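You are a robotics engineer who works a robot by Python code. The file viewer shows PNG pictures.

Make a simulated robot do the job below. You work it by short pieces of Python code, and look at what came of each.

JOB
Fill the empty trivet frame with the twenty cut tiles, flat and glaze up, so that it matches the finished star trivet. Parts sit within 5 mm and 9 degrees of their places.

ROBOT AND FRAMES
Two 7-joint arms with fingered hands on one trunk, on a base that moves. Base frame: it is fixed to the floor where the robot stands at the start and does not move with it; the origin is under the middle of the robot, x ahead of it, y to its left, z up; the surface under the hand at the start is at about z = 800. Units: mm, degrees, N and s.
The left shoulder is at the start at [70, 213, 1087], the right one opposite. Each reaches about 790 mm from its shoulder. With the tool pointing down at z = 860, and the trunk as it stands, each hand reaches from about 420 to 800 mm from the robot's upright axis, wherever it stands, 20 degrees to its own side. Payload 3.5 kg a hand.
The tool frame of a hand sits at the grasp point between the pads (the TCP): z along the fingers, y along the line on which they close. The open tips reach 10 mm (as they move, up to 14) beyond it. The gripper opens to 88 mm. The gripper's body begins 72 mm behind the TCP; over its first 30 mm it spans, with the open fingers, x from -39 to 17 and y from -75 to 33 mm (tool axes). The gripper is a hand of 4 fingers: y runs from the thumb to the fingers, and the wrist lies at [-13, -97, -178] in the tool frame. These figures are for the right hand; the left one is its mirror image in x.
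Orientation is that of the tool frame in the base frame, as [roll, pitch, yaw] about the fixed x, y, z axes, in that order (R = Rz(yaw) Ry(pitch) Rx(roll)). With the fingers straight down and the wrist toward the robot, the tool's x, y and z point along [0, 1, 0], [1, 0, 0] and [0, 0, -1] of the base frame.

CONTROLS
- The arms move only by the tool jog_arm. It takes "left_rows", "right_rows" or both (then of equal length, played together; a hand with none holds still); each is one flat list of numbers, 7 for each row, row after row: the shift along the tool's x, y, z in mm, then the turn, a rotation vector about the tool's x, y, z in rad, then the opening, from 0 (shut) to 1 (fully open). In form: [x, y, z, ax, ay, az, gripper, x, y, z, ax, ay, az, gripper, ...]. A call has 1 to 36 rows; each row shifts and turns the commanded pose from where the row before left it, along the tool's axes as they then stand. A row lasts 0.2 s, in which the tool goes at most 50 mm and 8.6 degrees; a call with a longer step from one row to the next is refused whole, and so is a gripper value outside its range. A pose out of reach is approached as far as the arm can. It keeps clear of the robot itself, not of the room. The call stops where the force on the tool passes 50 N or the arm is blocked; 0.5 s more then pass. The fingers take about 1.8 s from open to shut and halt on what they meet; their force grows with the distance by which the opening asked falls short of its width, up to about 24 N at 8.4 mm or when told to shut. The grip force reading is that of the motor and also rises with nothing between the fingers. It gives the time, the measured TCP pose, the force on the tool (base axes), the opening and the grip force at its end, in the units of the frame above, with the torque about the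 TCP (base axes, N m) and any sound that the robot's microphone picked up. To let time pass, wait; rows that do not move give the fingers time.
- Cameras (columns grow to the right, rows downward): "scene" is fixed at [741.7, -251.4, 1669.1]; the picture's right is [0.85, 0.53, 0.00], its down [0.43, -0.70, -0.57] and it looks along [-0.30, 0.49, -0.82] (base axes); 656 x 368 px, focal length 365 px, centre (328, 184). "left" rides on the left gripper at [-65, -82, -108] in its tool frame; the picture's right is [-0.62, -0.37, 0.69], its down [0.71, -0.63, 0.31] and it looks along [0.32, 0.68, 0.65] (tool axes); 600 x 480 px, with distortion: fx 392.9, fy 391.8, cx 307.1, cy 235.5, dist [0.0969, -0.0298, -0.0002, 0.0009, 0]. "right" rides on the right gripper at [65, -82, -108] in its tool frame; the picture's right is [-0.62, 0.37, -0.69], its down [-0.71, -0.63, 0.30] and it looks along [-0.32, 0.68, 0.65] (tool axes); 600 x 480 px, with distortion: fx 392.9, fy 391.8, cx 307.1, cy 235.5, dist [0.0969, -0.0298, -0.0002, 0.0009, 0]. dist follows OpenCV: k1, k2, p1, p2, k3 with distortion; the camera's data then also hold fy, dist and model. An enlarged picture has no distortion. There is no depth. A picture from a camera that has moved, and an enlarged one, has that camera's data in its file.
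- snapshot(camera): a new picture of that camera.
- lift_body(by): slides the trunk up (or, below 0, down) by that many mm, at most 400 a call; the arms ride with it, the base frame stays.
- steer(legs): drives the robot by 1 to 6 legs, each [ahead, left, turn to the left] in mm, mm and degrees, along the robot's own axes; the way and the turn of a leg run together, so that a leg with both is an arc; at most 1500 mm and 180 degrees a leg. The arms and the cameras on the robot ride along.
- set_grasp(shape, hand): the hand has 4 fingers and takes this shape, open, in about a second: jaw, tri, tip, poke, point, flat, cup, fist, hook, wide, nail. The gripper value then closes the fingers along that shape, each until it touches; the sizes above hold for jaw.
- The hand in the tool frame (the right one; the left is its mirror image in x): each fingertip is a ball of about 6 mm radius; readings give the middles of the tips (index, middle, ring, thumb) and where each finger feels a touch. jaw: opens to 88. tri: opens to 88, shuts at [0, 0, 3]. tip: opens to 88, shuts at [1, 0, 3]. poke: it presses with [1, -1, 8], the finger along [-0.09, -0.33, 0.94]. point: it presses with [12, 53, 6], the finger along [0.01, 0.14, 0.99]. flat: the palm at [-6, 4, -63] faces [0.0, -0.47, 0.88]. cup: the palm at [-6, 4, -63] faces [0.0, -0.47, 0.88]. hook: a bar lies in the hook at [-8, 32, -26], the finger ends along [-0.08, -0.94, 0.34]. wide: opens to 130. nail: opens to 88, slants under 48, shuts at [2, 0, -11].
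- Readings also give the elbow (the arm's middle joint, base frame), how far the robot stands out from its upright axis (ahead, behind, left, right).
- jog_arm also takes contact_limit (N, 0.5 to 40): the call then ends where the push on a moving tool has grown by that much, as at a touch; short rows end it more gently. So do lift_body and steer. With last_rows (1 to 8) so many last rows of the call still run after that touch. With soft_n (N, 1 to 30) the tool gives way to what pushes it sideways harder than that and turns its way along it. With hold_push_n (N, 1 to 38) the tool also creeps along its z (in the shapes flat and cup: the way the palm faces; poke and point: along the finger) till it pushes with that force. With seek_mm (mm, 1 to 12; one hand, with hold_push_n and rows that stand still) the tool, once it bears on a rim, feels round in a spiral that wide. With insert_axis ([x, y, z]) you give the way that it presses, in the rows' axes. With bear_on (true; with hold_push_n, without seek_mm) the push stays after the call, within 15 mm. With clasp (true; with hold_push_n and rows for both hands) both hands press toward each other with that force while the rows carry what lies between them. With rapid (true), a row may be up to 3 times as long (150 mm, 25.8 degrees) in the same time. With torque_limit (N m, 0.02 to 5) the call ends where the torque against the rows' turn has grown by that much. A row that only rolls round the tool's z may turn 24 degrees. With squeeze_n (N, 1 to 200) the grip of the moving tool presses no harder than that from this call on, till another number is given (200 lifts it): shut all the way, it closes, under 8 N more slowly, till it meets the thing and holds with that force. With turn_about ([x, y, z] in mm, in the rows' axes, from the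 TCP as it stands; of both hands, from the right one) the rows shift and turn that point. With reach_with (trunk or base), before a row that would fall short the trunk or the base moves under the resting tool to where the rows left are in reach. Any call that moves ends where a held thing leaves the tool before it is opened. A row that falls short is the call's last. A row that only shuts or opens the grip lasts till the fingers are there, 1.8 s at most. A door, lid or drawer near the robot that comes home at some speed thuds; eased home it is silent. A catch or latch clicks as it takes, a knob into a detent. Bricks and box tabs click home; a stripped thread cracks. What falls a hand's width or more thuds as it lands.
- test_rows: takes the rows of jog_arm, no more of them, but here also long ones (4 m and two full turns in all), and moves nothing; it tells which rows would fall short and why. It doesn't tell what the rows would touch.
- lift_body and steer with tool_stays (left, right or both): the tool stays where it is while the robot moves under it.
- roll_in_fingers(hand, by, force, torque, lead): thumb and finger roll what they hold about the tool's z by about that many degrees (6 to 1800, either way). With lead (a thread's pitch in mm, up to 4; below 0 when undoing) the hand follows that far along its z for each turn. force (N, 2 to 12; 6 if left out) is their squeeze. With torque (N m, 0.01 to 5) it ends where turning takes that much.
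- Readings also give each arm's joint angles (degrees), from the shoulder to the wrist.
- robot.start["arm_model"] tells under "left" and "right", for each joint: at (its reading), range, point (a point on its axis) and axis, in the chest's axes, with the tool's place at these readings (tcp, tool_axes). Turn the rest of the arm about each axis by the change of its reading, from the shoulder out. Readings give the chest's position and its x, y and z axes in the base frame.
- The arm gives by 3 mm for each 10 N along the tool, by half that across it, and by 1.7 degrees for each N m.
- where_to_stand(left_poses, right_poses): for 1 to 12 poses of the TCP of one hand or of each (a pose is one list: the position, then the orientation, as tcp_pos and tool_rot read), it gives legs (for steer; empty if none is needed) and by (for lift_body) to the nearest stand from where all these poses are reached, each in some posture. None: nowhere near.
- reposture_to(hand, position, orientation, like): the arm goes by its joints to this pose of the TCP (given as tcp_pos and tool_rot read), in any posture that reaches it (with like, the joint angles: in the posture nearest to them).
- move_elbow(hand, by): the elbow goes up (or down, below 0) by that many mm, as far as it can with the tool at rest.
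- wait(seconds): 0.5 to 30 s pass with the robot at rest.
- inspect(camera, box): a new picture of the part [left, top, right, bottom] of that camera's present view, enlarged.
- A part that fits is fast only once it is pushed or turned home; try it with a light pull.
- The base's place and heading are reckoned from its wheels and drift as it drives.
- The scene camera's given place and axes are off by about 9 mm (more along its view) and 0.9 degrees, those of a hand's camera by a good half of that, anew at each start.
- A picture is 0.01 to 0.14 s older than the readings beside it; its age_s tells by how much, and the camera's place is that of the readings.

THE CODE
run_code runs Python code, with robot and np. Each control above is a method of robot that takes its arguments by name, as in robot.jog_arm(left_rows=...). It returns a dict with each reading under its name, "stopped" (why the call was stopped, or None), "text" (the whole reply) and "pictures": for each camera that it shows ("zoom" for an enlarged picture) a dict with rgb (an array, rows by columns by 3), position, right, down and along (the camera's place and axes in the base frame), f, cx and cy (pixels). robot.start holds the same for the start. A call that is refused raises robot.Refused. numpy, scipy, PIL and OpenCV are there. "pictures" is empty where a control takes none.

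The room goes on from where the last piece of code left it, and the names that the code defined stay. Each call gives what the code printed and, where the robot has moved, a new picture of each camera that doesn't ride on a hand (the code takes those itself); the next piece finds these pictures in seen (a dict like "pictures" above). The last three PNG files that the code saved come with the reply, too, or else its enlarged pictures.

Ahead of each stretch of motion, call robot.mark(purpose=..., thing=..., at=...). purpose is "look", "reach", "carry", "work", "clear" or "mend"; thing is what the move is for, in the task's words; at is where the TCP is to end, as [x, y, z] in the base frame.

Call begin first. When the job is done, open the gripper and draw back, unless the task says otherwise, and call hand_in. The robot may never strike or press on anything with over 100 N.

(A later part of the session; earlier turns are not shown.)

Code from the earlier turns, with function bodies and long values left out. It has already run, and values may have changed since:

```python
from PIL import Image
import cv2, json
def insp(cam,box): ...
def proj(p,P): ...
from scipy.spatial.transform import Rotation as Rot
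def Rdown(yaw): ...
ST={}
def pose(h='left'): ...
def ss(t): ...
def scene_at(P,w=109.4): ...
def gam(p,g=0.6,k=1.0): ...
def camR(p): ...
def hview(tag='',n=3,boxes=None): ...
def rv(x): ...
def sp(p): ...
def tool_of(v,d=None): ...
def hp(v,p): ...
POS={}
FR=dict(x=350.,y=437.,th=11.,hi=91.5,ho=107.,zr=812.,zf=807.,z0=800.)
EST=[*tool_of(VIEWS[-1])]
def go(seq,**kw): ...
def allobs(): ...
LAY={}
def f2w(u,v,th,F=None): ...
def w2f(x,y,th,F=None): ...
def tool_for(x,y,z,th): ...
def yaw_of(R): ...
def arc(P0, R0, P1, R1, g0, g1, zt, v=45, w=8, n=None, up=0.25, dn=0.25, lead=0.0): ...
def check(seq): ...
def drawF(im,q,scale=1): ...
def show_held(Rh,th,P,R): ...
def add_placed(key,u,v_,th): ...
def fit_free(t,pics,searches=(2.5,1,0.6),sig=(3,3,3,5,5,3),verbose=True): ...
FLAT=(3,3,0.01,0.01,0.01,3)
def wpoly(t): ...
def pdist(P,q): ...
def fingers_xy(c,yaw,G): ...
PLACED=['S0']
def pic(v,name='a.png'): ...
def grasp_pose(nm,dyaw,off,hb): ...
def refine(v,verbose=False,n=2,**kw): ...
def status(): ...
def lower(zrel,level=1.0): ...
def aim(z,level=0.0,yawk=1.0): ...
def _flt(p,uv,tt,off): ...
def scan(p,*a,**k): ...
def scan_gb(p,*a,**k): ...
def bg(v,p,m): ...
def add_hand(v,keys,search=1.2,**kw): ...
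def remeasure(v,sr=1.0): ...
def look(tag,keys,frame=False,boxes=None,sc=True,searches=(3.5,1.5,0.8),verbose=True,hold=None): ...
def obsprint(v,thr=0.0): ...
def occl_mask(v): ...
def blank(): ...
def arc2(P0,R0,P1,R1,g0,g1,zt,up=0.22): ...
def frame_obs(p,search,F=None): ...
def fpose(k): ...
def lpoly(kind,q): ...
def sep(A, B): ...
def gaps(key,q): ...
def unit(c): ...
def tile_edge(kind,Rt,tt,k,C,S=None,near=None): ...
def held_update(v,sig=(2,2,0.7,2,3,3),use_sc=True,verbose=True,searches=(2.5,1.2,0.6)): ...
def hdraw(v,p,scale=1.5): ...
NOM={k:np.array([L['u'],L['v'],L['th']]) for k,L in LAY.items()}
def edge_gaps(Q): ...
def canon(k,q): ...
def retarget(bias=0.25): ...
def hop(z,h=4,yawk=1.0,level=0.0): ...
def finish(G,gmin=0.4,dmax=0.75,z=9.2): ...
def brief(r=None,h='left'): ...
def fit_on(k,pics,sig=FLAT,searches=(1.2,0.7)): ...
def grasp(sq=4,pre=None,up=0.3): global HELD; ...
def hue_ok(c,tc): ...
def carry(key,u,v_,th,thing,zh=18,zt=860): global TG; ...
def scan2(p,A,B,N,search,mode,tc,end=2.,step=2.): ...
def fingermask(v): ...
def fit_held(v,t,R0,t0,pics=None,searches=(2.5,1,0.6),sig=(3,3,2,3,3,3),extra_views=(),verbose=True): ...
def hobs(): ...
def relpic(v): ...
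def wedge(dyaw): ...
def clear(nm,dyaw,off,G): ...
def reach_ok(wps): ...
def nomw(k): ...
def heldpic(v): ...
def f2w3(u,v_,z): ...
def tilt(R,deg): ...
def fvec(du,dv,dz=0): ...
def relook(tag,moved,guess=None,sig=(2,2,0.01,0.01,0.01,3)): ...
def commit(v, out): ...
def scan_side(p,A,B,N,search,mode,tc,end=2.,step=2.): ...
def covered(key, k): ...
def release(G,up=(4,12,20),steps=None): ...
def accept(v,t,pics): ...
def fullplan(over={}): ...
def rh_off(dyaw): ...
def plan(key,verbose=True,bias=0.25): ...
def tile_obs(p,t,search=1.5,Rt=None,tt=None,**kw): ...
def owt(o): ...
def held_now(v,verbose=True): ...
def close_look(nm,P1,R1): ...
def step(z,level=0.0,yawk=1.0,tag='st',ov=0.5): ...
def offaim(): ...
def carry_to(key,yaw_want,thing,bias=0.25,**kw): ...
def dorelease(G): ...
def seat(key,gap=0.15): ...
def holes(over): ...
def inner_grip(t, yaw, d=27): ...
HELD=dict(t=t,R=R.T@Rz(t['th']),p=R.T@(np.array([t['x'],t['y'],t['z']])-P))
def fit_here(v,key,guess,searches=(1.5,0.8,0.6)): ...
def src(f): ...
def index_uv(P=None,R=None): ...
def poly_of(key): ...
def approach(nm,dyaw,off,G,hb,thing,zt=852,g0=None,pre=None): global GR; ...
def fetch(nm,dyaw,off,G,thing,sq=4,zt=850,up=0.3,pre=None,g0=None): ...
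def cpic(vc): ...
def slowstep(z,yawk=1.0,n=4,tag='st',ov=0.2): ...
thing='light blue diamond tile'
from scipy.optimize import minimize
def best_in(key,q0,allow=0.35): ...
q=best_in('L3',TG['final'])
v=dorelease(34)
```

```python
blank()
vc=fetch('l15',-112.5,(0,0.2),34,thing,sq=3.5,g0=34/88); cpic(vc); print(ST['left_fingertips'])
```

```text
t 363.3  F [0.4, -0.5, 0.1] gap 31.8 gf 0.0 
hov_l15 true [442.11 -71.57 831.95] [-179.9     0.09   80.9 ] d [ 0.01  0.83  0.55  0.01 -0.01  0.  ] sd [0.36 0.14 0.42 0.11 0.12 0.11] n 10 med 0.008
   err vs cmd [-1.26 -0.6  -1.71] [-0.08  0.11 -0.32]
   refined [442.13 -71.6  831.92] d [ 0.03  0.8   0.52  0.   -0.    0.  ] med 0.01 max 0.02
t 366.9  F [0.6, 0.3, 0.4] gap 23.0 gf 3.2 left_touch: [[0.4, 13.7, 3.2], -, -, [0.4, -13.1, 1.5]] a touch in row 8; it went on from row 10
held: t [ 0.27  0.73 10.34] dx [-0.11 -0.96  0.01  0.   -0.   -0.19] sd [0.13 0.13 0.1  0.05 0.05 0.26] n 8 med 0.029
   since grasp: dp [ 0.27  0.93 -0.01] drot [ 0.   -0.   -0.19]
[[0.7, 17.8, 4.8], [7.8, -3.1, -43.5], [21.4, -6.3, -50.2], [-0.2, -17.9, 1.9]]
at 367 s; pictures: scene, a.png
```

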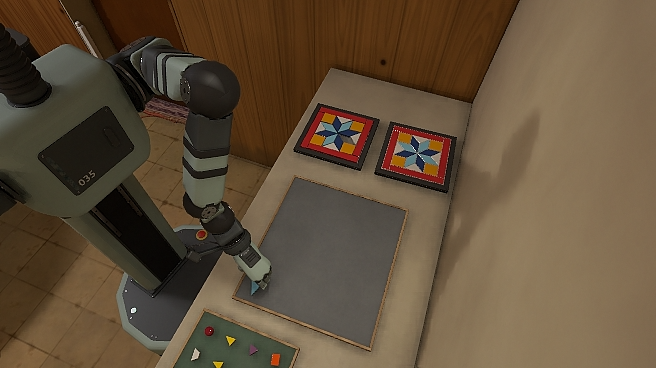

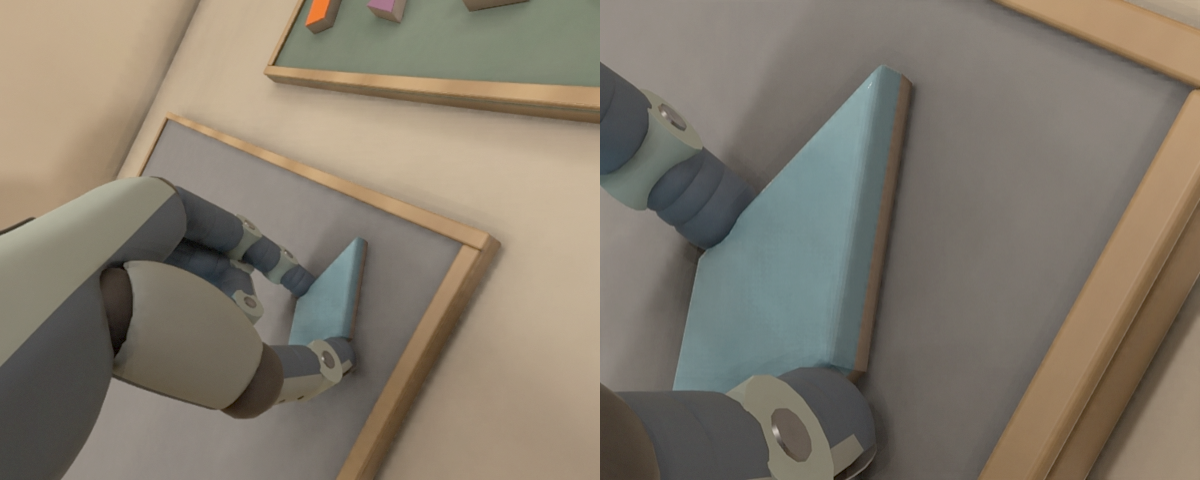

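```python
zA=insp('scene',[285.,95.,395.,177.]); zB=insp('scene',[362.,115.,472.,197.])
Image.fromarray(np.hstack([gam(zA,0.7),gam(zB,0.7)])).save('c.png')
v=carry_to('L0',57,thing,bias=0.0)
if v is not None:
    pic(v)
    Image.fromarray(np.hstack([hdraw(v,v['zs'][i],scale=1.3) for i in (0,7)])).save('b.png')
    obsprint(v,0.2)
```

```text
plan L0 [ 34.17 -14.58 -22.75] off nominal [ 0.03 -0.44 -0.25] {'S0': 1.56, 'Q3': 0.91, 'T0': 1.16, 'D1': 4.56, 'D3': 1.1, 'D0': 1.0, 'D2': 4.57, 'L1': 4.77, 'L2': 1.96, 'L3': 1.9} tightest later []
yaw -8.8 -> 57.0 rows 22
t 372.3  F [-1.2, 0.1, -0.1] gap 19.6 gf 3.3 left_touch: [[-0.3, 14.7, 4.0], -, -, [-0.5, -12.7, 3.6]]
hov_L0 true [400.41 430.09 842.19] [179.77   0.04 147.27] d [ 0.61  0.09 -0.51  0.05  0.03  0.07] sd [0.03 0.04 0.06 0.06 0.04 0.03] n 44 med 0.032
   err vs cmd [-2.25 -0.71  1.33] [ 0.17 -0.16  0.28]
   refined [400.38 430.08 842.21] d [ 0.58  0.08 -0.49  0.04  0.03  0.06] med 0.028 max 0.34
held: t [ 0.64  0.81 10.2 ] dx [ 0.31 -0.21  0.14  0.11  0.06  0.54] sd [0.12 0.21 0.2  0.26 0.28 0.34] n 13 med 0.044
   since grasp: dp [ 0.37  0.08 -0.14] drot [0.11 0.06 0.54]
   tile at (array([ 31.59, -14.66, 158.45]), np.float64(19.48), array([-0.07,  0.2 ])) aim [  34.13  -14.76 -202.35]
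plan L0 [ 34.18 -14.58 -22.75] off nominal [ 0.04 -0.44 -0.25] {'S0': 1.56, 'Q3': 0.91, 'T0': 1.16, 'D1': 4.55, 'D3': 1.1, 'D0': 1.0, 'D2': 4.58, 'L1': 4.77, 'L2': 1.96, 'L3': 1.92} tightest later []
[('D1', 3, 0, 4, [0.28, 0.24]), ('D3', 0, 0, 16, [0.04, -0.23]), ('D3', 2, 0, 14, [0.02, 0.34])]
at 372 s; pictures: scene, c.png, a.png, b.png
```

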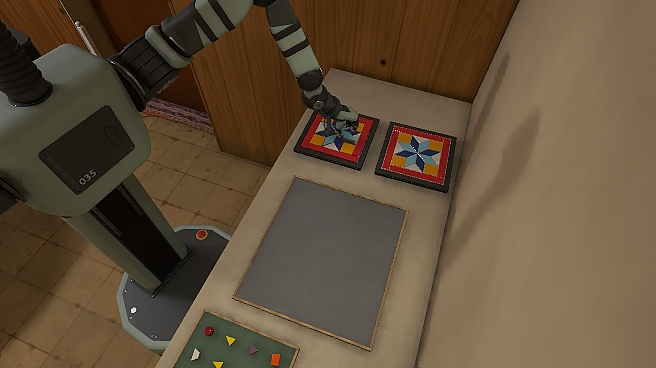

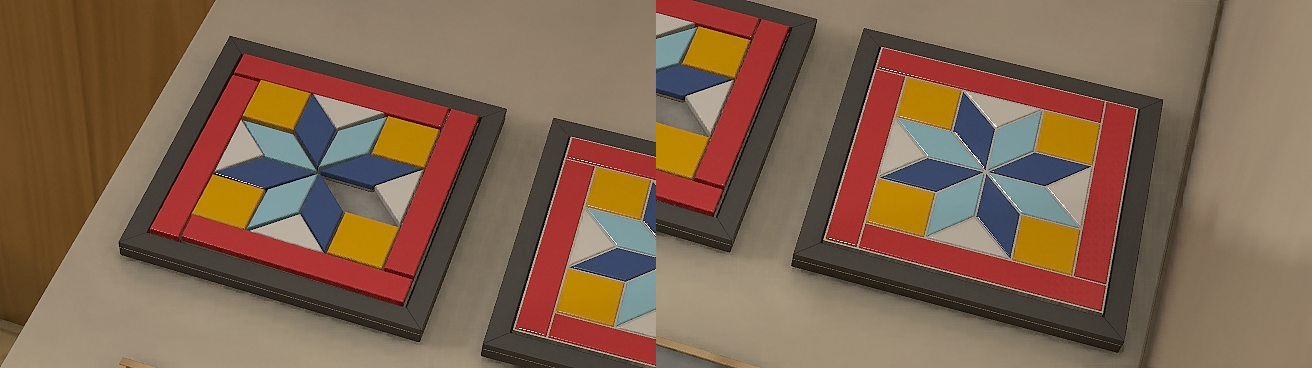

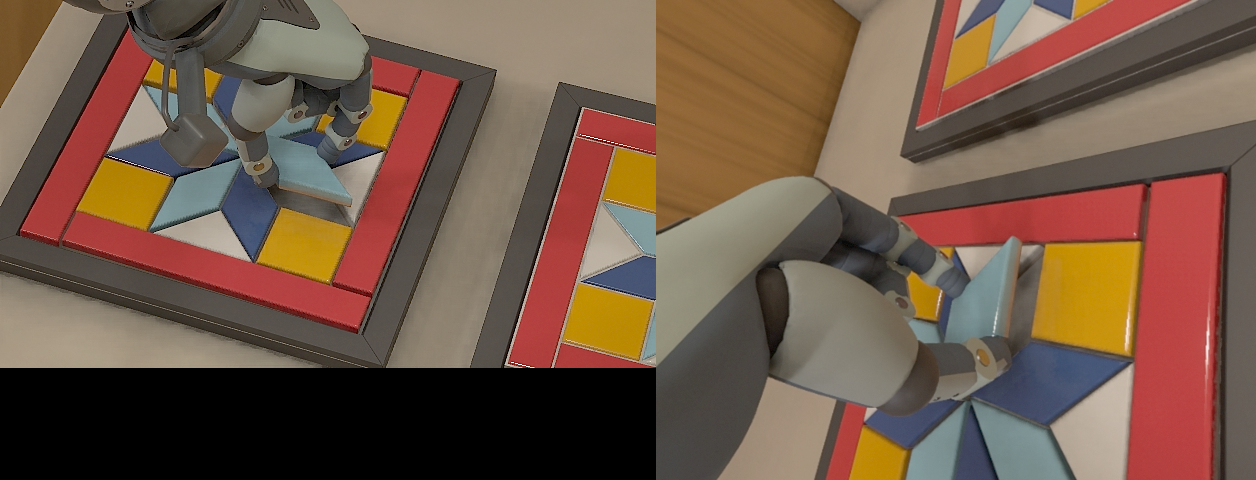

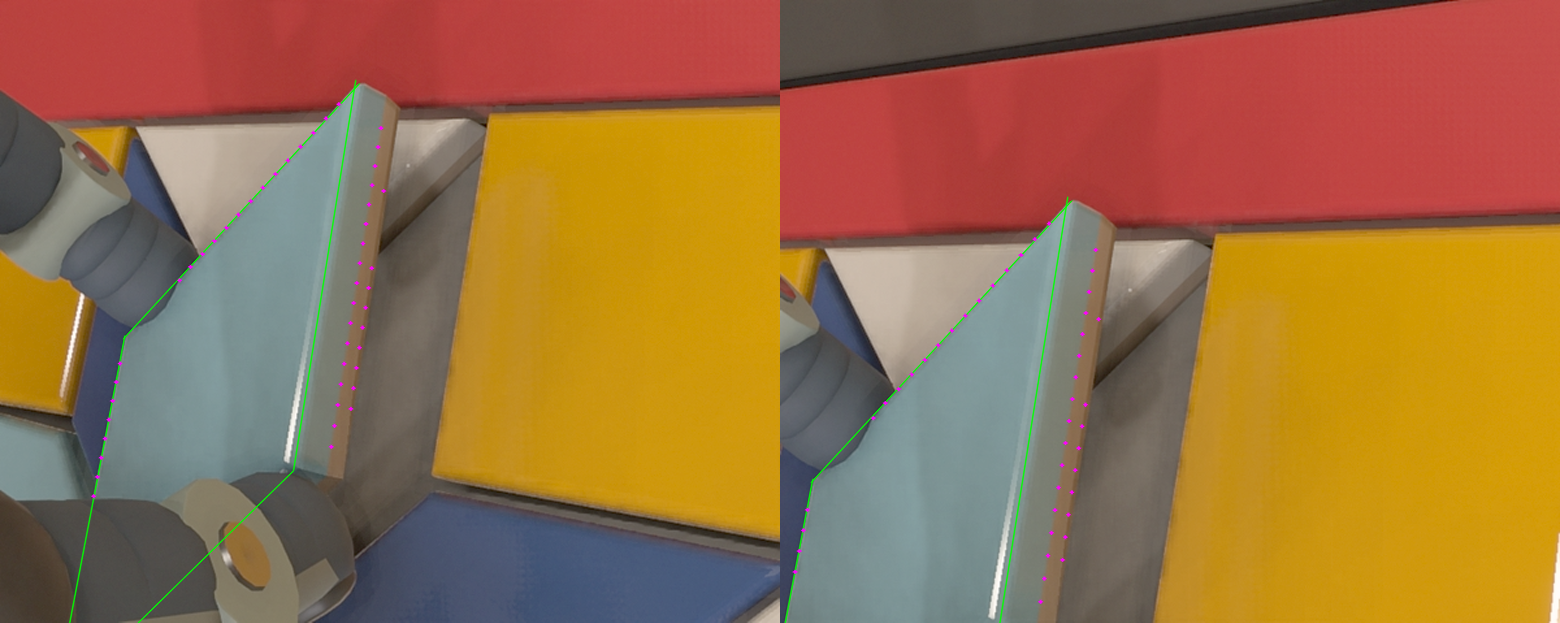

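```python
blank()
q=best_in('L0',TG['final']); print(q,gaps('L0',q))
TG['final']=q; TG['u'],TG['v'],TG['th']=q-TG['shift']*0.5
HELD['R0'],HELD['p0']=HELD['R'],HELD['p']
v=step(9.0,yawk=1.0,ov=0.4); d,z,g=offaim()
pic(v)
```

```text
[  34.1763738   -14.54131081 -202.77431408] {'S0': 1.56, 'Q3': 0.96, 'T0': 1.14, 'D1': 4.5, 'D3': 1.14, 'D0': 0.95, 'D2': 4.62, 'L1': 4.74, 'L2': 2.01, 'L3': 1.97}
   side step [  2.1    0.46 -10.48]
t 373.8  F [0.1, -0.4, -0.2] gap 19.6 gf 3.5 left_touch: [[0.0, 15.1, 4.0], -, -, [0.4, -12.9, 3.1]]
st_L0 true [402.98 431.25 831.91] [179.82  -0.04 146.29] d [-1.22 -0.65  0.51  0.03 -0.09  0.09] sd [0.03 0.05 0.06 0.06 0.04 0.03] n 37 med 0.038
   err vs cmd [0.51 0.71 0.19] [0.02 0.11 0.06]
held: t [ 0.54  0.66 10.04] dx [-0.03  0.17  0.16  0.1   0.04 -0.03] sd [0.12 0.21 0.2  0.26 0.28 0.34] n 14 med 0.048
   since grasp: dp [-0.1  -0.14 -0.16] drot [ 0.1   0.04 -0.03]
   tile at (array([ 34.35, -14.21, 157.45]), np.float64(9.34), array([0.03, 0.13])) aim [  34.16  -14.63 -202.57]
   off aim [0.19 0.42 0.02] z 9.34 gaps at entry {'S0': 1.37, 'Q3': 1.37, 'T0': 0.7, 'D1': 4.24, 'D3': 1.56, 'D0': 0.53, 'D2': 5.04, 'L1': 4.56, 'L2': 2.42, 'L3': 2.38}
at 374 s; pictures: scene, a.png
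```

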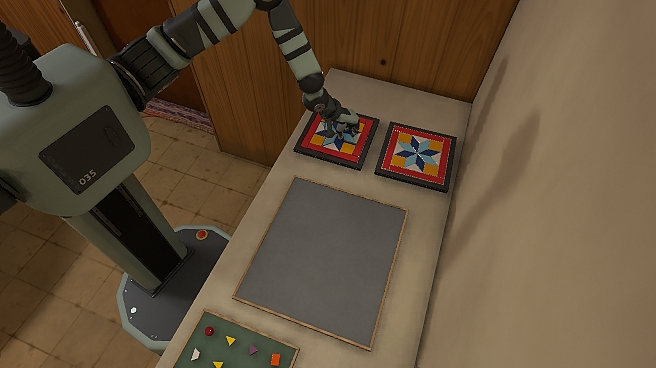

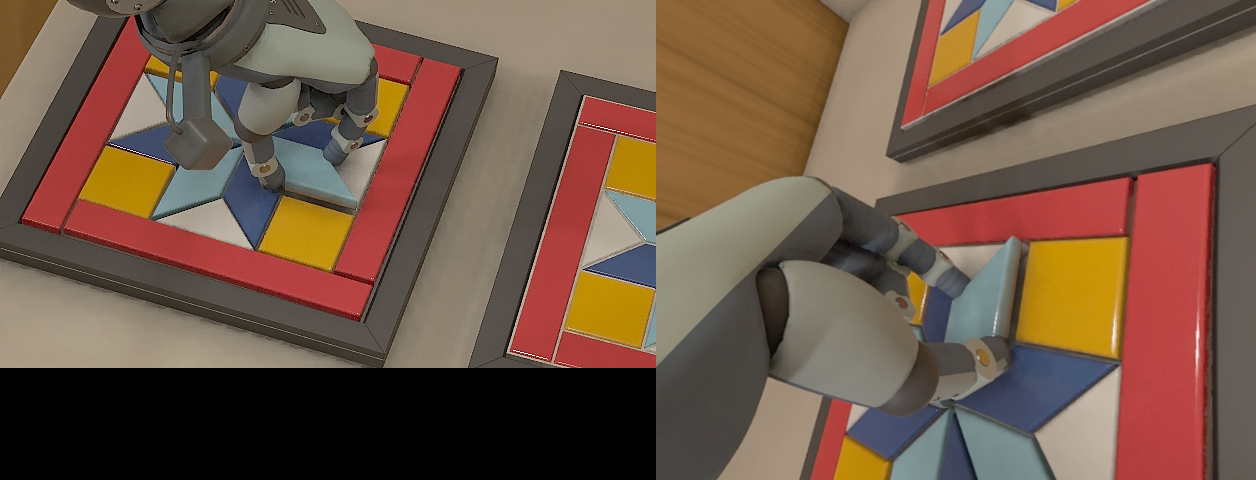

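```python
blank()
v=dorelease(34)
```

```text
t 376.1  F [0.5, 0.2, -1.1] gap 34.4 gf 0.2 
rel_L0 true [402.02 430.51 851.31] [179.79   0.   146.25] d [-0.28 -1.39  0.91 -0.05 -0.09  0.05] sd [0.03 0.04 0.06 0.05 0.03 0.02] n 51 med 0.039
   err vs cmd [-0.96 -0.75 -0.6 ] [ 0.   -0.06 -0.04]
L0 uvth [ 34.57 -14.99 156.64] dz,tilt [1.54 0.21 0.96] sd [0.3  0.48 0.54 1.04 1.43 1.01] n 9 med 0.023
CHECK THIS TILE
at 376 s; pictures: scene, a.png
```

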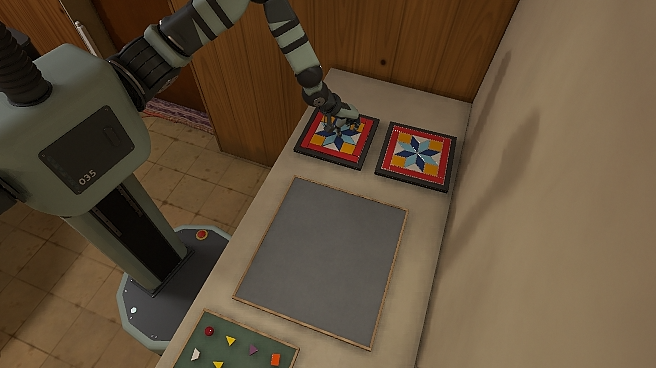

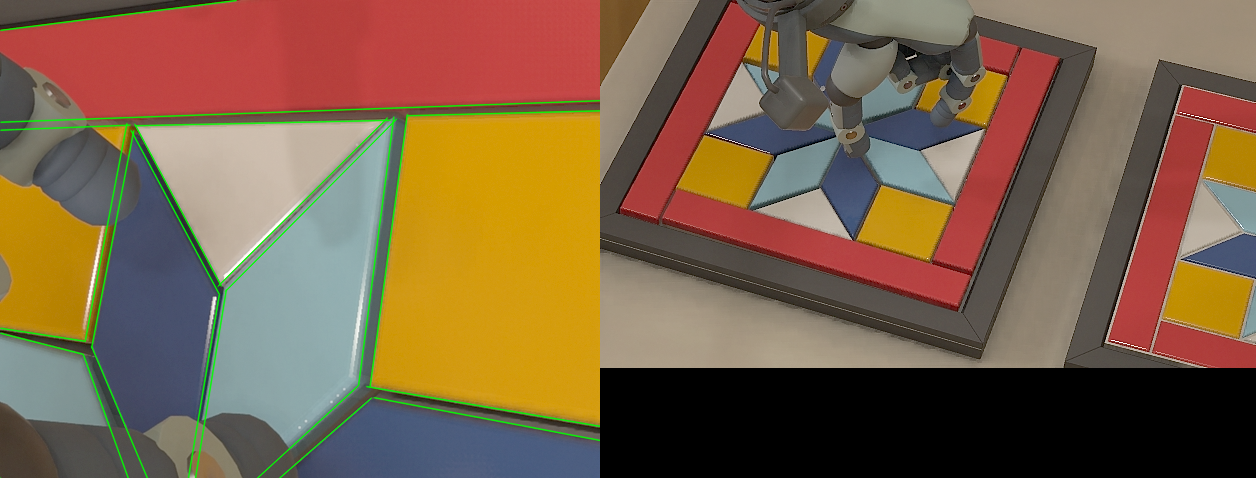

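```python
t=POS['L0']; m=occl_mask(v); pics=[bg(v,p,m) for p in v['zs']]+[sp(v['sc'])]
a=fit_free(t,pics,searches=(1.2,0.8,0.5),sig=FLAT)
print([(o['k'],o['near'],np.round(o['res'],2).tolist()) for o in a[3]])
t2=dict(t); t2.update(x=a[0][0],y=a[0][1],th=a[1])
a2=fit_free(t2,pics,searches=(0.6,0.4),sig=(2,2,1,3,3,3))
print([(o['k'],o['near'],np.round(o['res'],2).tolist()) for o in a2[3]])
z1=insp('left',[330.,240.,430.,320.]); z2=insp('left',[320.,300.,420.,380.]); z3=insp('left',[270.,340.,390.,436.])
z4=insp('scene',[322.,122.,372.,150.])
Image.fromarray(np.hstack([gam(z1),gam(z2),gam(z3)])).save('a.png')
Image.fromarray(cv2.resize(gam(z4,0.7),None,fx=2,fy=2,interpolation=cv2.INTER_CUBIC)).save('b.png')
```

```text
L0 uvth [ 34.98 -13.69 157.15] dz,tilt [-0.  0. -0.] sd [0.17 0.05 0.01 0.01 0.01 0.26] n 9 med 0.02
[(2, 0, [-0.0, 0.04]), (3, 0, [-0.02, -0.01]), (2, 0, [0.08, 0.1]), (3, 0, [-0.02, -0.01]), (2, 0, [-0.0, 0.0]), (2, 0, [-0.02, 0.03]), (3, 0, [-0.02, -0.02]), (2, 0, [-0.68, -0.67]), (3, 0, [0.04, 0.02])]
L0 uvth [ 35.44 -11.99 158.7 ] dz,tilt [-2.05 -0.29 -2.33] sd [0.3  0.48 0.55 0.97 1.57 1.1 ] n 9 med 0.031
[(2, 0, [-0.01, 0.05]), (3, 0, [-0.04, -0.02]), (2, 0, [0.07, 0.09]), (3, 0, [-0.03, -0.01]), (2, 0, [-0.01, -0.0]), (2, 0, [-0.03, 0.05]), (3, 0, [-0.04, -0.03]), (2, 0, [-0.02, -0.14]), (3, 0, [0.05, 0.03])]
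at 376 s; pictures: a.png, b.png
```

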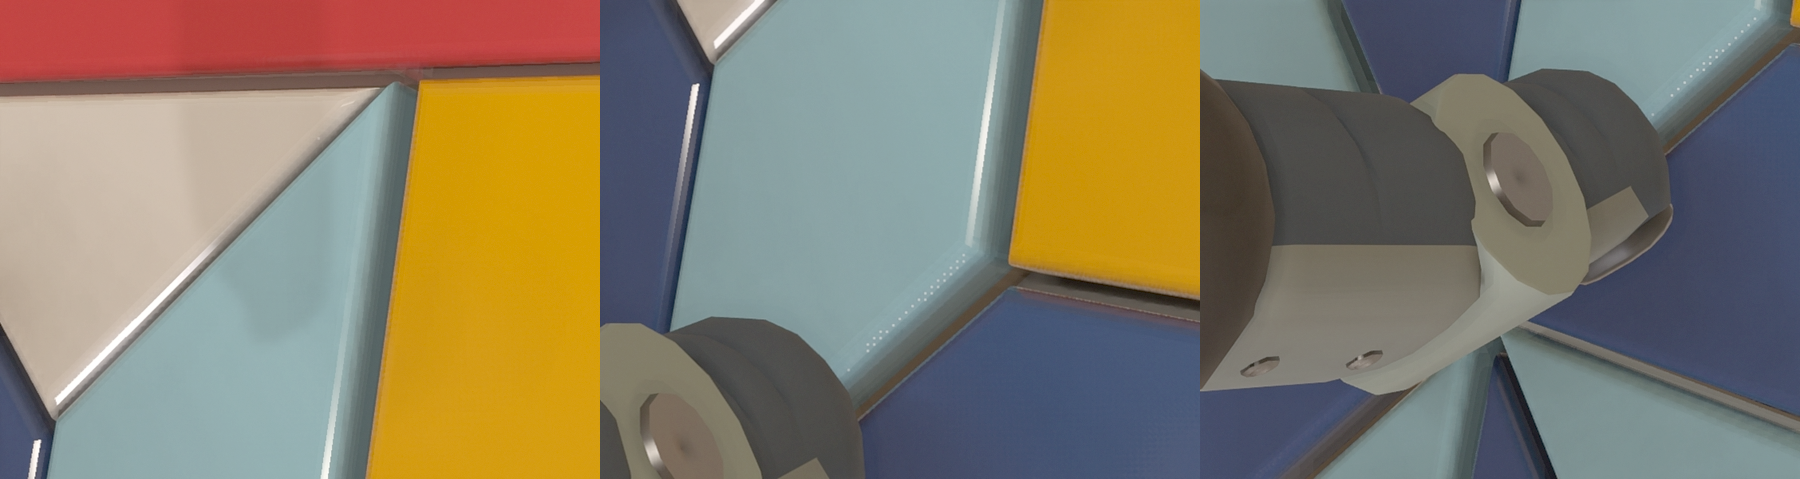

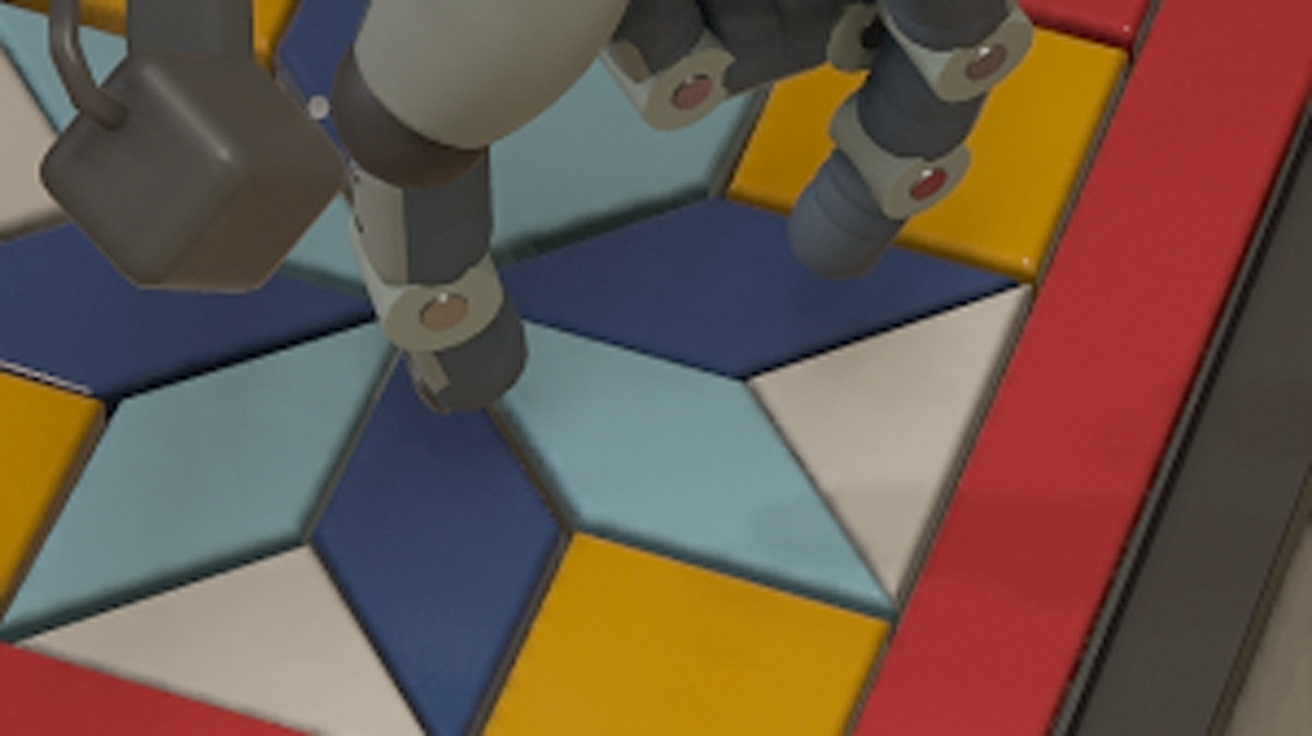

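```python
blank()
t.update(x=a[0][0],y=a[0][1],th=a[1])
Pv,Rv=tool_of(v); qf=hp(v,v['full']); m=occl_mask(v)
Rc_t=Rv.T@camR(qf) if camR(qf).shape==(3,3) else None
pts=np.array([[*f2w(*NOM[k])[:2],FR['zf']+8] for k in LAY])
for P1,yw in (((290,470,960),0),((260,480,960),0),((240,500,960),-10),((250,520,940),-10),((260,540,960),-20),((230,470,980),0),((280,560,960),-30)):
    P1=np.array(P1,float); R1=Rdown(yw)
    loc=(pts-P1)@R1; eq=Pv+loc@Rv.T; uv=proj(qf,eq)
    ins=[(0<u<600 and 0<w<480) and not m[int(w),int(u)] for u,w in uv]
    print(P1,yw,sum(ins),uv.min(0).round(),uv.max(0).round(),reach_ok([(P1[0],P1[1],P1[2],yw)]))
```

```text
[290. 470. 960.] 0 20 [357. 141.] [550. 340.] every row is in reach
[260. 480. 960.] 0 20 [349. 112.] [524. 298.] every row is in reach
[240. 500. 960.] -10 20 [332. 100.] [496. 281.] every row is in reach
[250. 520. 940.] -10 20 [336.  65.] [520. 262.] every row is in reach
[260. 540. 960.] -20 20 [342.  82.] [529. 268.] every row is in reach
[230. 470. 980.] 0 20 [342. 119.] [489. 285.] every row is in reach
[280. 560. 960.] -30 20 [341.  84.] [534. 264.] every row is in reach
at 376 s; pictures: scene
```

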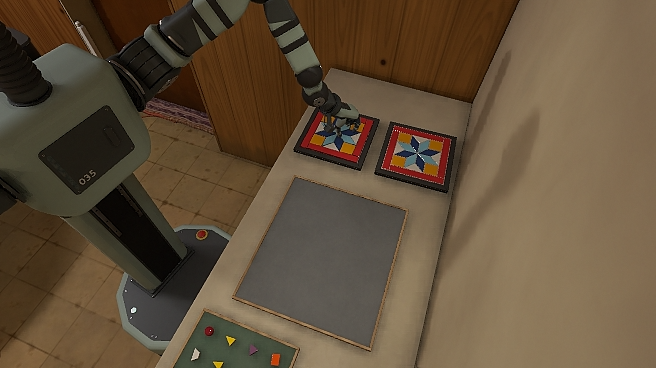

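```python
blank()
P0,R0=EST; P1=np.array([260,475,970.]); R1=Rdown(0); n=12
r_=Rot.from_matrix(R0.T@R1).as_rotvec(); seq=[]
for s in np.arange(1,n+1)/n:
    P=P0+(P1-P0)*ss(s); a_=min(1,s/0.8); P[2]=P0[2]+(P1[2]-P0[2])*(0.5*a_*(2-a_)+0.5*ss(a_))
    seq.append((P,R0@Rot.from_rotvec(r_*ss(s)).as_matrix(),min(1,34/88+s*1.0)))
if check(seq):
    robot.mark(purpose='clear',thing='trivet',at=[float(x) for x in P1])
    go(seq)
    boxes=[[320,80,560,272],[320,150,560,342],[340,100,460,196],[420,100,540,196],[340,160,460,256],[420,160,540,256],[340,220,460,316],[420,220,540,316]]
    vf=hview('final',boxes=boxes)
    zA=insp('scene',[285.,95.,395.,177.]); zB=insp('scene',[362.,115.,472.,197.])
    Image.fromarray(np.hstack([gam(zA,0.7),gam(zB,0.7)])).save('c.png')
    zf_=insp('left',[300.,90.,590.,350.])
    Image.fromarray(np.hstack([gam(vf['full']),gam(zf_)])).save('a.png')
    print(ST['left_finger_gap'],ST['left_tcp_pos'])
```

```text
t 378.8  F [0.0, -0.3, -0.1] gap 75.0 gf 0.1 
Traceback (most recent call last):
  File "code147", line 15, in <module>
    Image.fromarray(np.hstack([gam(vf['full']),gam(zf_)])).save('a.png')
                    ~~~~~~~~~^^^^^^^^^^^^^^^^^^^^^^^^^^^^
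ValueError: all the input array dimensions except for the concatenation axis must match exactly, but along dimension 0, the array at index 0 has size 480 and the array at index 1 has size 479
at 384 s; pictures: scene, c.png
```

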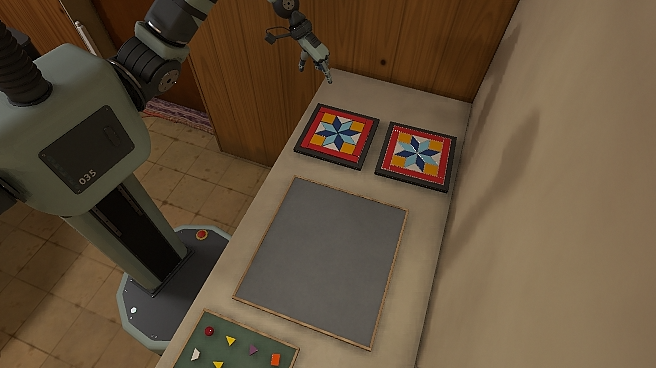

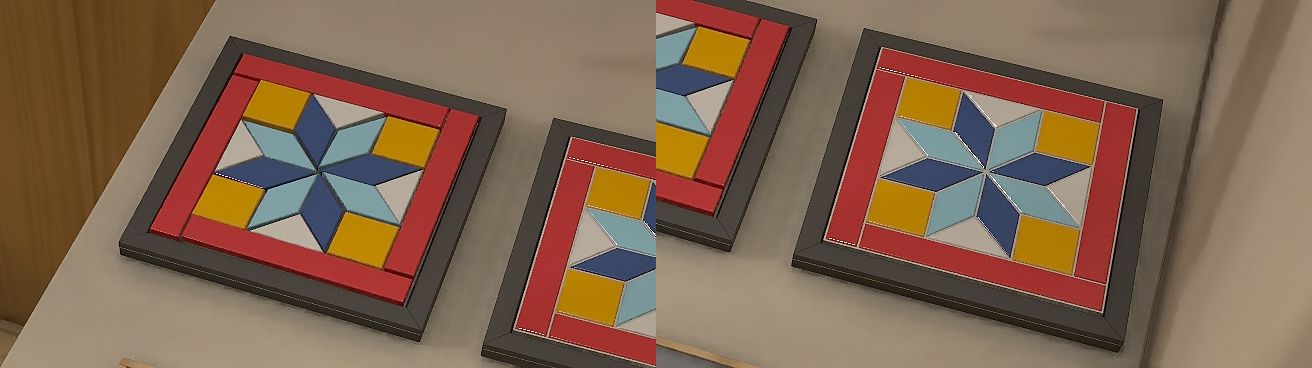

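```python
Image.fromarray(cv2.resize(gam(zf_),None,fx=2,fy=2,interpolation=cv2.INTER_CUBIC)).save('a.png')
if 'L0' not in PLACED: PLACED.append('L0')
vf=look('final',PLACED,frame=True,boxes=boxes,hold=False,searches=(3,1.5,0.8))
scs=[scene_at([*f2w(u,w,0)[:2],FR['zf']+8]) for u,w in ((0,0),)]
m=occl_mask(vf); pics=[bg(vf,p,m) for p in vf['zs']]+[sp(s) for s in scs]
worst=0
for k in sorted(PLACED):
    t=POS[k]
    af=fit_free(t,pics,searches=(1.2,0.7,0.5),sig=FLAT,verbose=False); a6=fit_free(t,pics,searches=(0.8,0.5),sig=(2,2,1.5,3,3,3),verbose=False)
    q=canon(k,np.array(w2f(af[0][0],af[0][1],af[1])))-NOM[k]; q0=canon(k,fpose(k))-NOM[k]
    print(k,t['col'],'off',q.round(1),'|%.1f|'%np.hypot(*q[:2]),'earlier',q0.round(1),'dz,tilt',a6[2][2:5].round(1),'n',len(a6[3]))
print(ST['left_finger_gap'],pose()[0])
```

```text
final true [261.14 476.25 970.46] [179.93  -0.06  89.66] d [ 0.54  0.25  0.46 -0.14  0.03  0.06] sd [0.05 0.08 0.08 0.02 0.02 0.01] n 150 med 0.042
   err vs cmd [1.14 1.25 0.46] [ 0.06 -0.07 -0.34]
D0 dk off [-0.7 -0.4 -0.5] |0.9| earlier [-0.6 -0.5 -0.3] dz,tilt [ 0.3  1.1 -0.5] n 12
D1 dk off [-1.6  3.4  0.4] |3.8| earlier [-1.6  2.7 -0.9] dz,tilt [0.4 0.2 0. ] n 8
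D2 dk off [-1.9 -1.7 -2.4] |2.6| earlier [-1.7 -1.6 -2.3] dz,tilt [0.8 2.4 1.2] n 10
D3 dk off [-0.3 -0.8 -1.2] |0.9| earlier [-0.4 -0.8 -1.2] dz,tilt [-0.1 -0.5  0.4] n 14
L0 lt off [ 1.6  0.5 -0.3] |1.7| earlier [ 0.8  0.4 -0.4] dz,tilt [-0.2 -0.  -0.2] n 10
L1 lt off [-0.7  0.5 -3.1] |0.9| earlier [-0.7  0.5 -3.1] dz,tilt [ 0.  -0.2  0.1] n 10
L2 lt off [ 0.  -1.2 -0.5] |1.2| earlier [ 0.  -1.2 -0.4] dz,tilt [0.2 0.5 0.3] n 12
L3 lt off [-0.4 -0.7 -2.2] |0.7| earlier [-0.4 -0.7 -2.1] dz,tilt [ 0.  -0.   0.1] n 12
Q0 yel off [ 0.1 -0.4  0.1] |0.4| earlier [ 0.1 -0.3  0. ] dz,tilt [0.  0.2 0.4] n 9
Q1 yel off [-1.   1.6 -0.2] |1.9| earlier [-0.7  1.7 -0.4] dz,tilt [-0.  -0.2 -0.1] n 6
Q2 yel off [-1.1 -0.4 -1. ] |1.1| earlier [-1.1 -0.4 -1. ] dz,tilt [-0.1 -0.2 -0.1] n 9
Q3 yel off [-0.3 -0.4 -0.7] |0.5| earlier [-0.3 -0.5 -0.6] dz,tilt [-0.  -0.   0.1] n 7
S0 red off [-0.   0.5 -0.4] |0.5| earlier [-0.   0.5 -0.4] dz,tilt [ 0.   0.5 -0.1] n 8
S1 red off [0.1 0.9 0.1] |0.9| earlier [0.2 0.8 0.1] dz,tilt [ 0. -0.  0.] n 9
S2 red off [-0.3 -0.9 -0.3] |0.9| earlier [-0.3 -0.8 -0.3] dz,tilt [ 0.2 -0.   0.1] n 6
S3 red off [-0.6 -0.2 -0.7] |0.6| earlier [-0.5 -0.2 -0.6] dz,tilt [0.2 0.3 0.2] n 7
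T0 wht off [-0.2  0.4 -0.6] |0.5| earlier [-0.4  0.3 -0.7] dz,tilt [ 0.  -0.1  0.1] n 5
T1 wht off [-1.5  1.7 -0. ] |2.3| earlier [-1.4  1.8  0.2] dz,tilt [0.  0.2 0.1] n 6
T2 wht off [-0.6  0.5  0.2] |0.8| earlier [-0.6  0.5  0.2] dz,tilt [0.  0.  0.1] n 10
T3 wht off [ 0.1 -1.1 -0.9] |1.1| earlier [ 0.1 -1.  -0.8] dz,tilt [-0.1 -0.   0.1] n 11
75.0 [260.6 476.  970. ]
at 392 s; pictures: a.png
```

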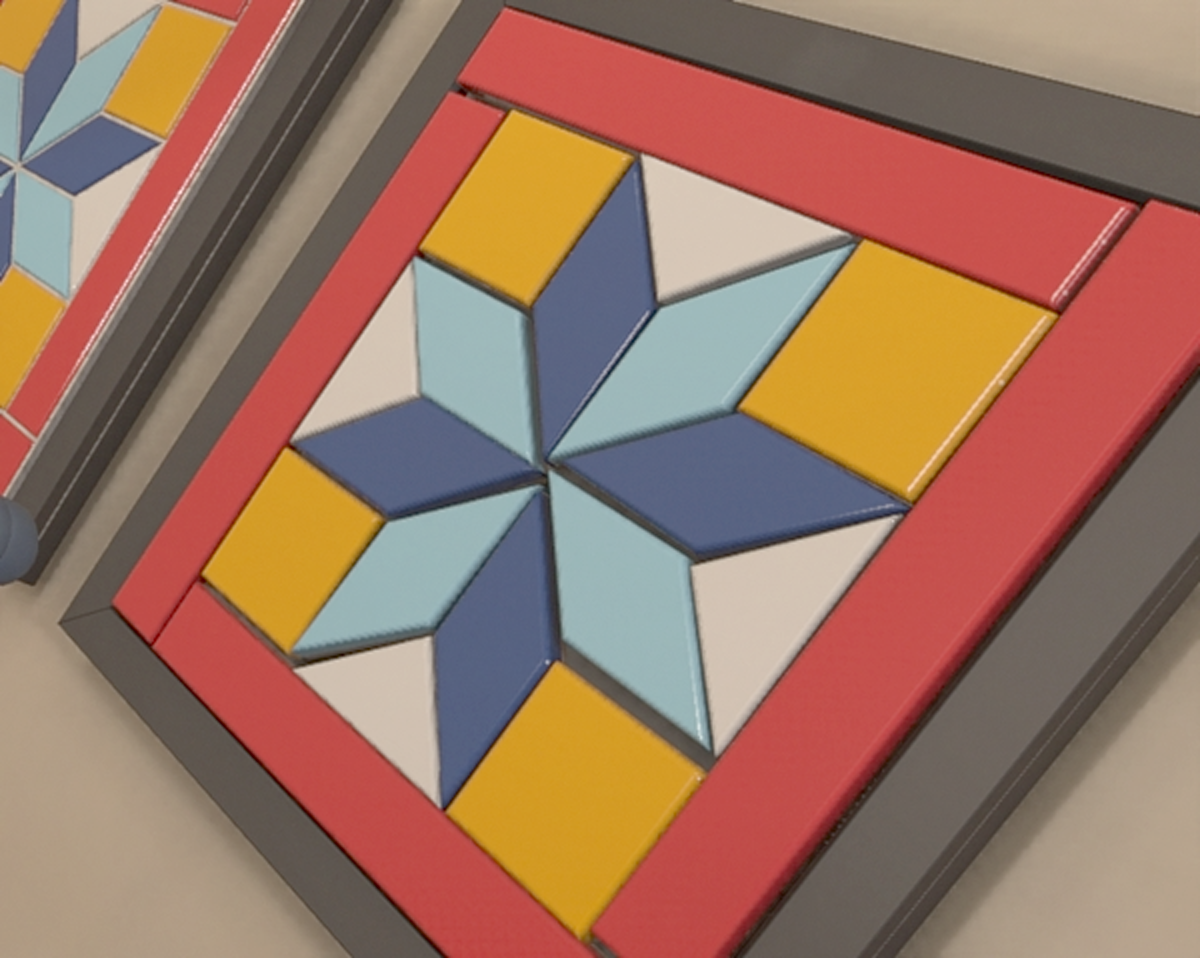

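```python
s=robot.snapshot(camera='scene'); print({k:s[k] for k in s if k in('clock','left_finger_gap','left_tcp_pos','right_finger_gap','left_ft_force')}); print(s['text'][:400])
a0=robot.start['pictures']['scene']['rgb']; a1=s['pictures']['scene']['rgb']
z1=insp('left',[300.,90.,590.,350.]); print('change in trivet picture',np.abs(cv2.GaussianBlur(z1['rgb'],(7,7),0).astype(float)-cv2.GaussianBlur(zf_['rgb'],(7,7),0)).max())
Image.fromarray(cv2.resize(np.hstack([a0[60:368,130:500],a1[60:368,130:500]]),None,fx=2,fy=2,interpolation=cv2.INTER_CUBIC)).save('a.png')
```

```text
{}
taken
change in trivet picture 28.0
at 394 s; pictures: a.png
```

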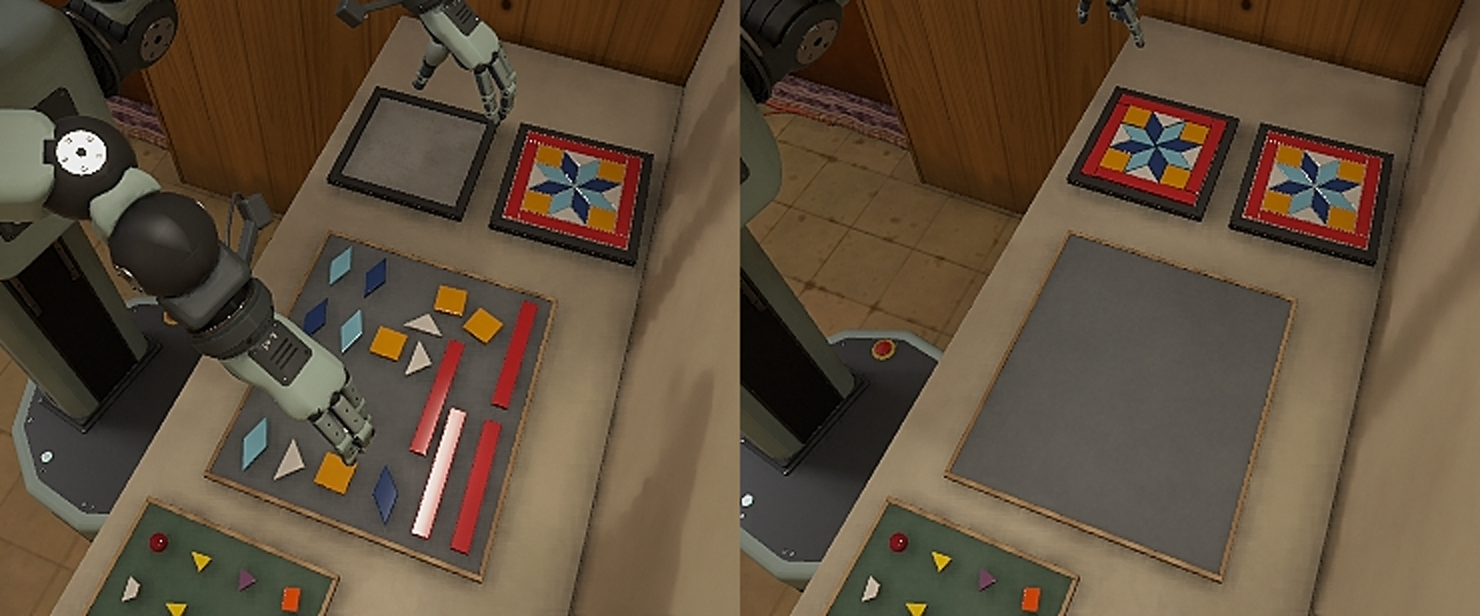

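```python
d=np.abs(cv2.GaussianBlur(z1['rgb'],(7,7),0).astype(float)-cv2.GaussianBlur(zf_['rgb'],(7,7),0)).max(2)
ys,xs=np.where(d>12); print(len(xs),(xs.min(),xs.max(),ys.min(),ys.max()) if len(xs) else None)
Image.fromarray(np.hstack([gam(z1),np.repeat(np.clip(d*8,0,255).astype(np.uint8)[...,None],3,2)])).save('a.png')
```

```text
184199 (np.int64(0), np.int64(599), np.int64(0), np.int64(478))
at 394 s; pictures: a.png
```

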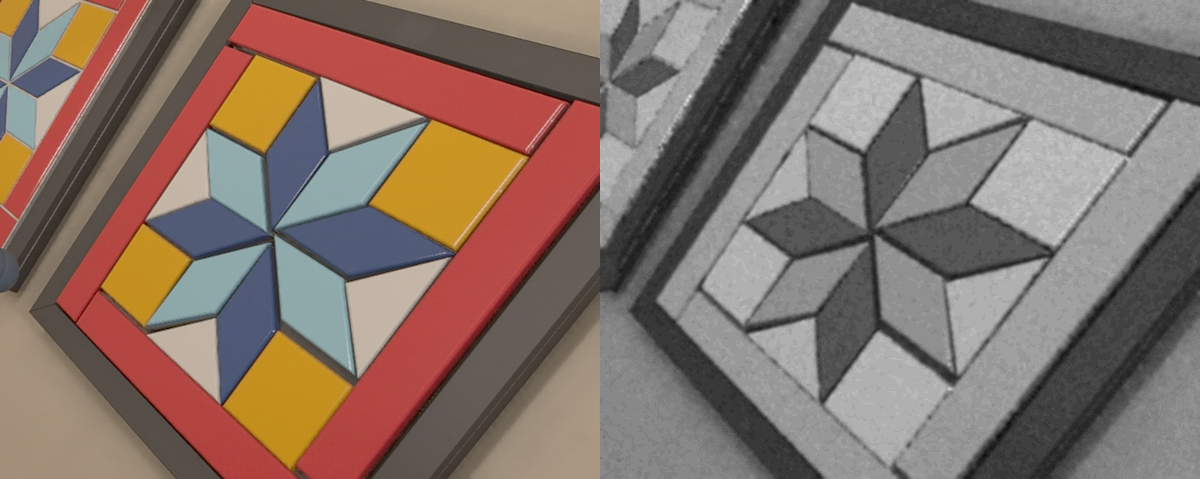

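Request:
hand_in()

```text
Handed in.
```

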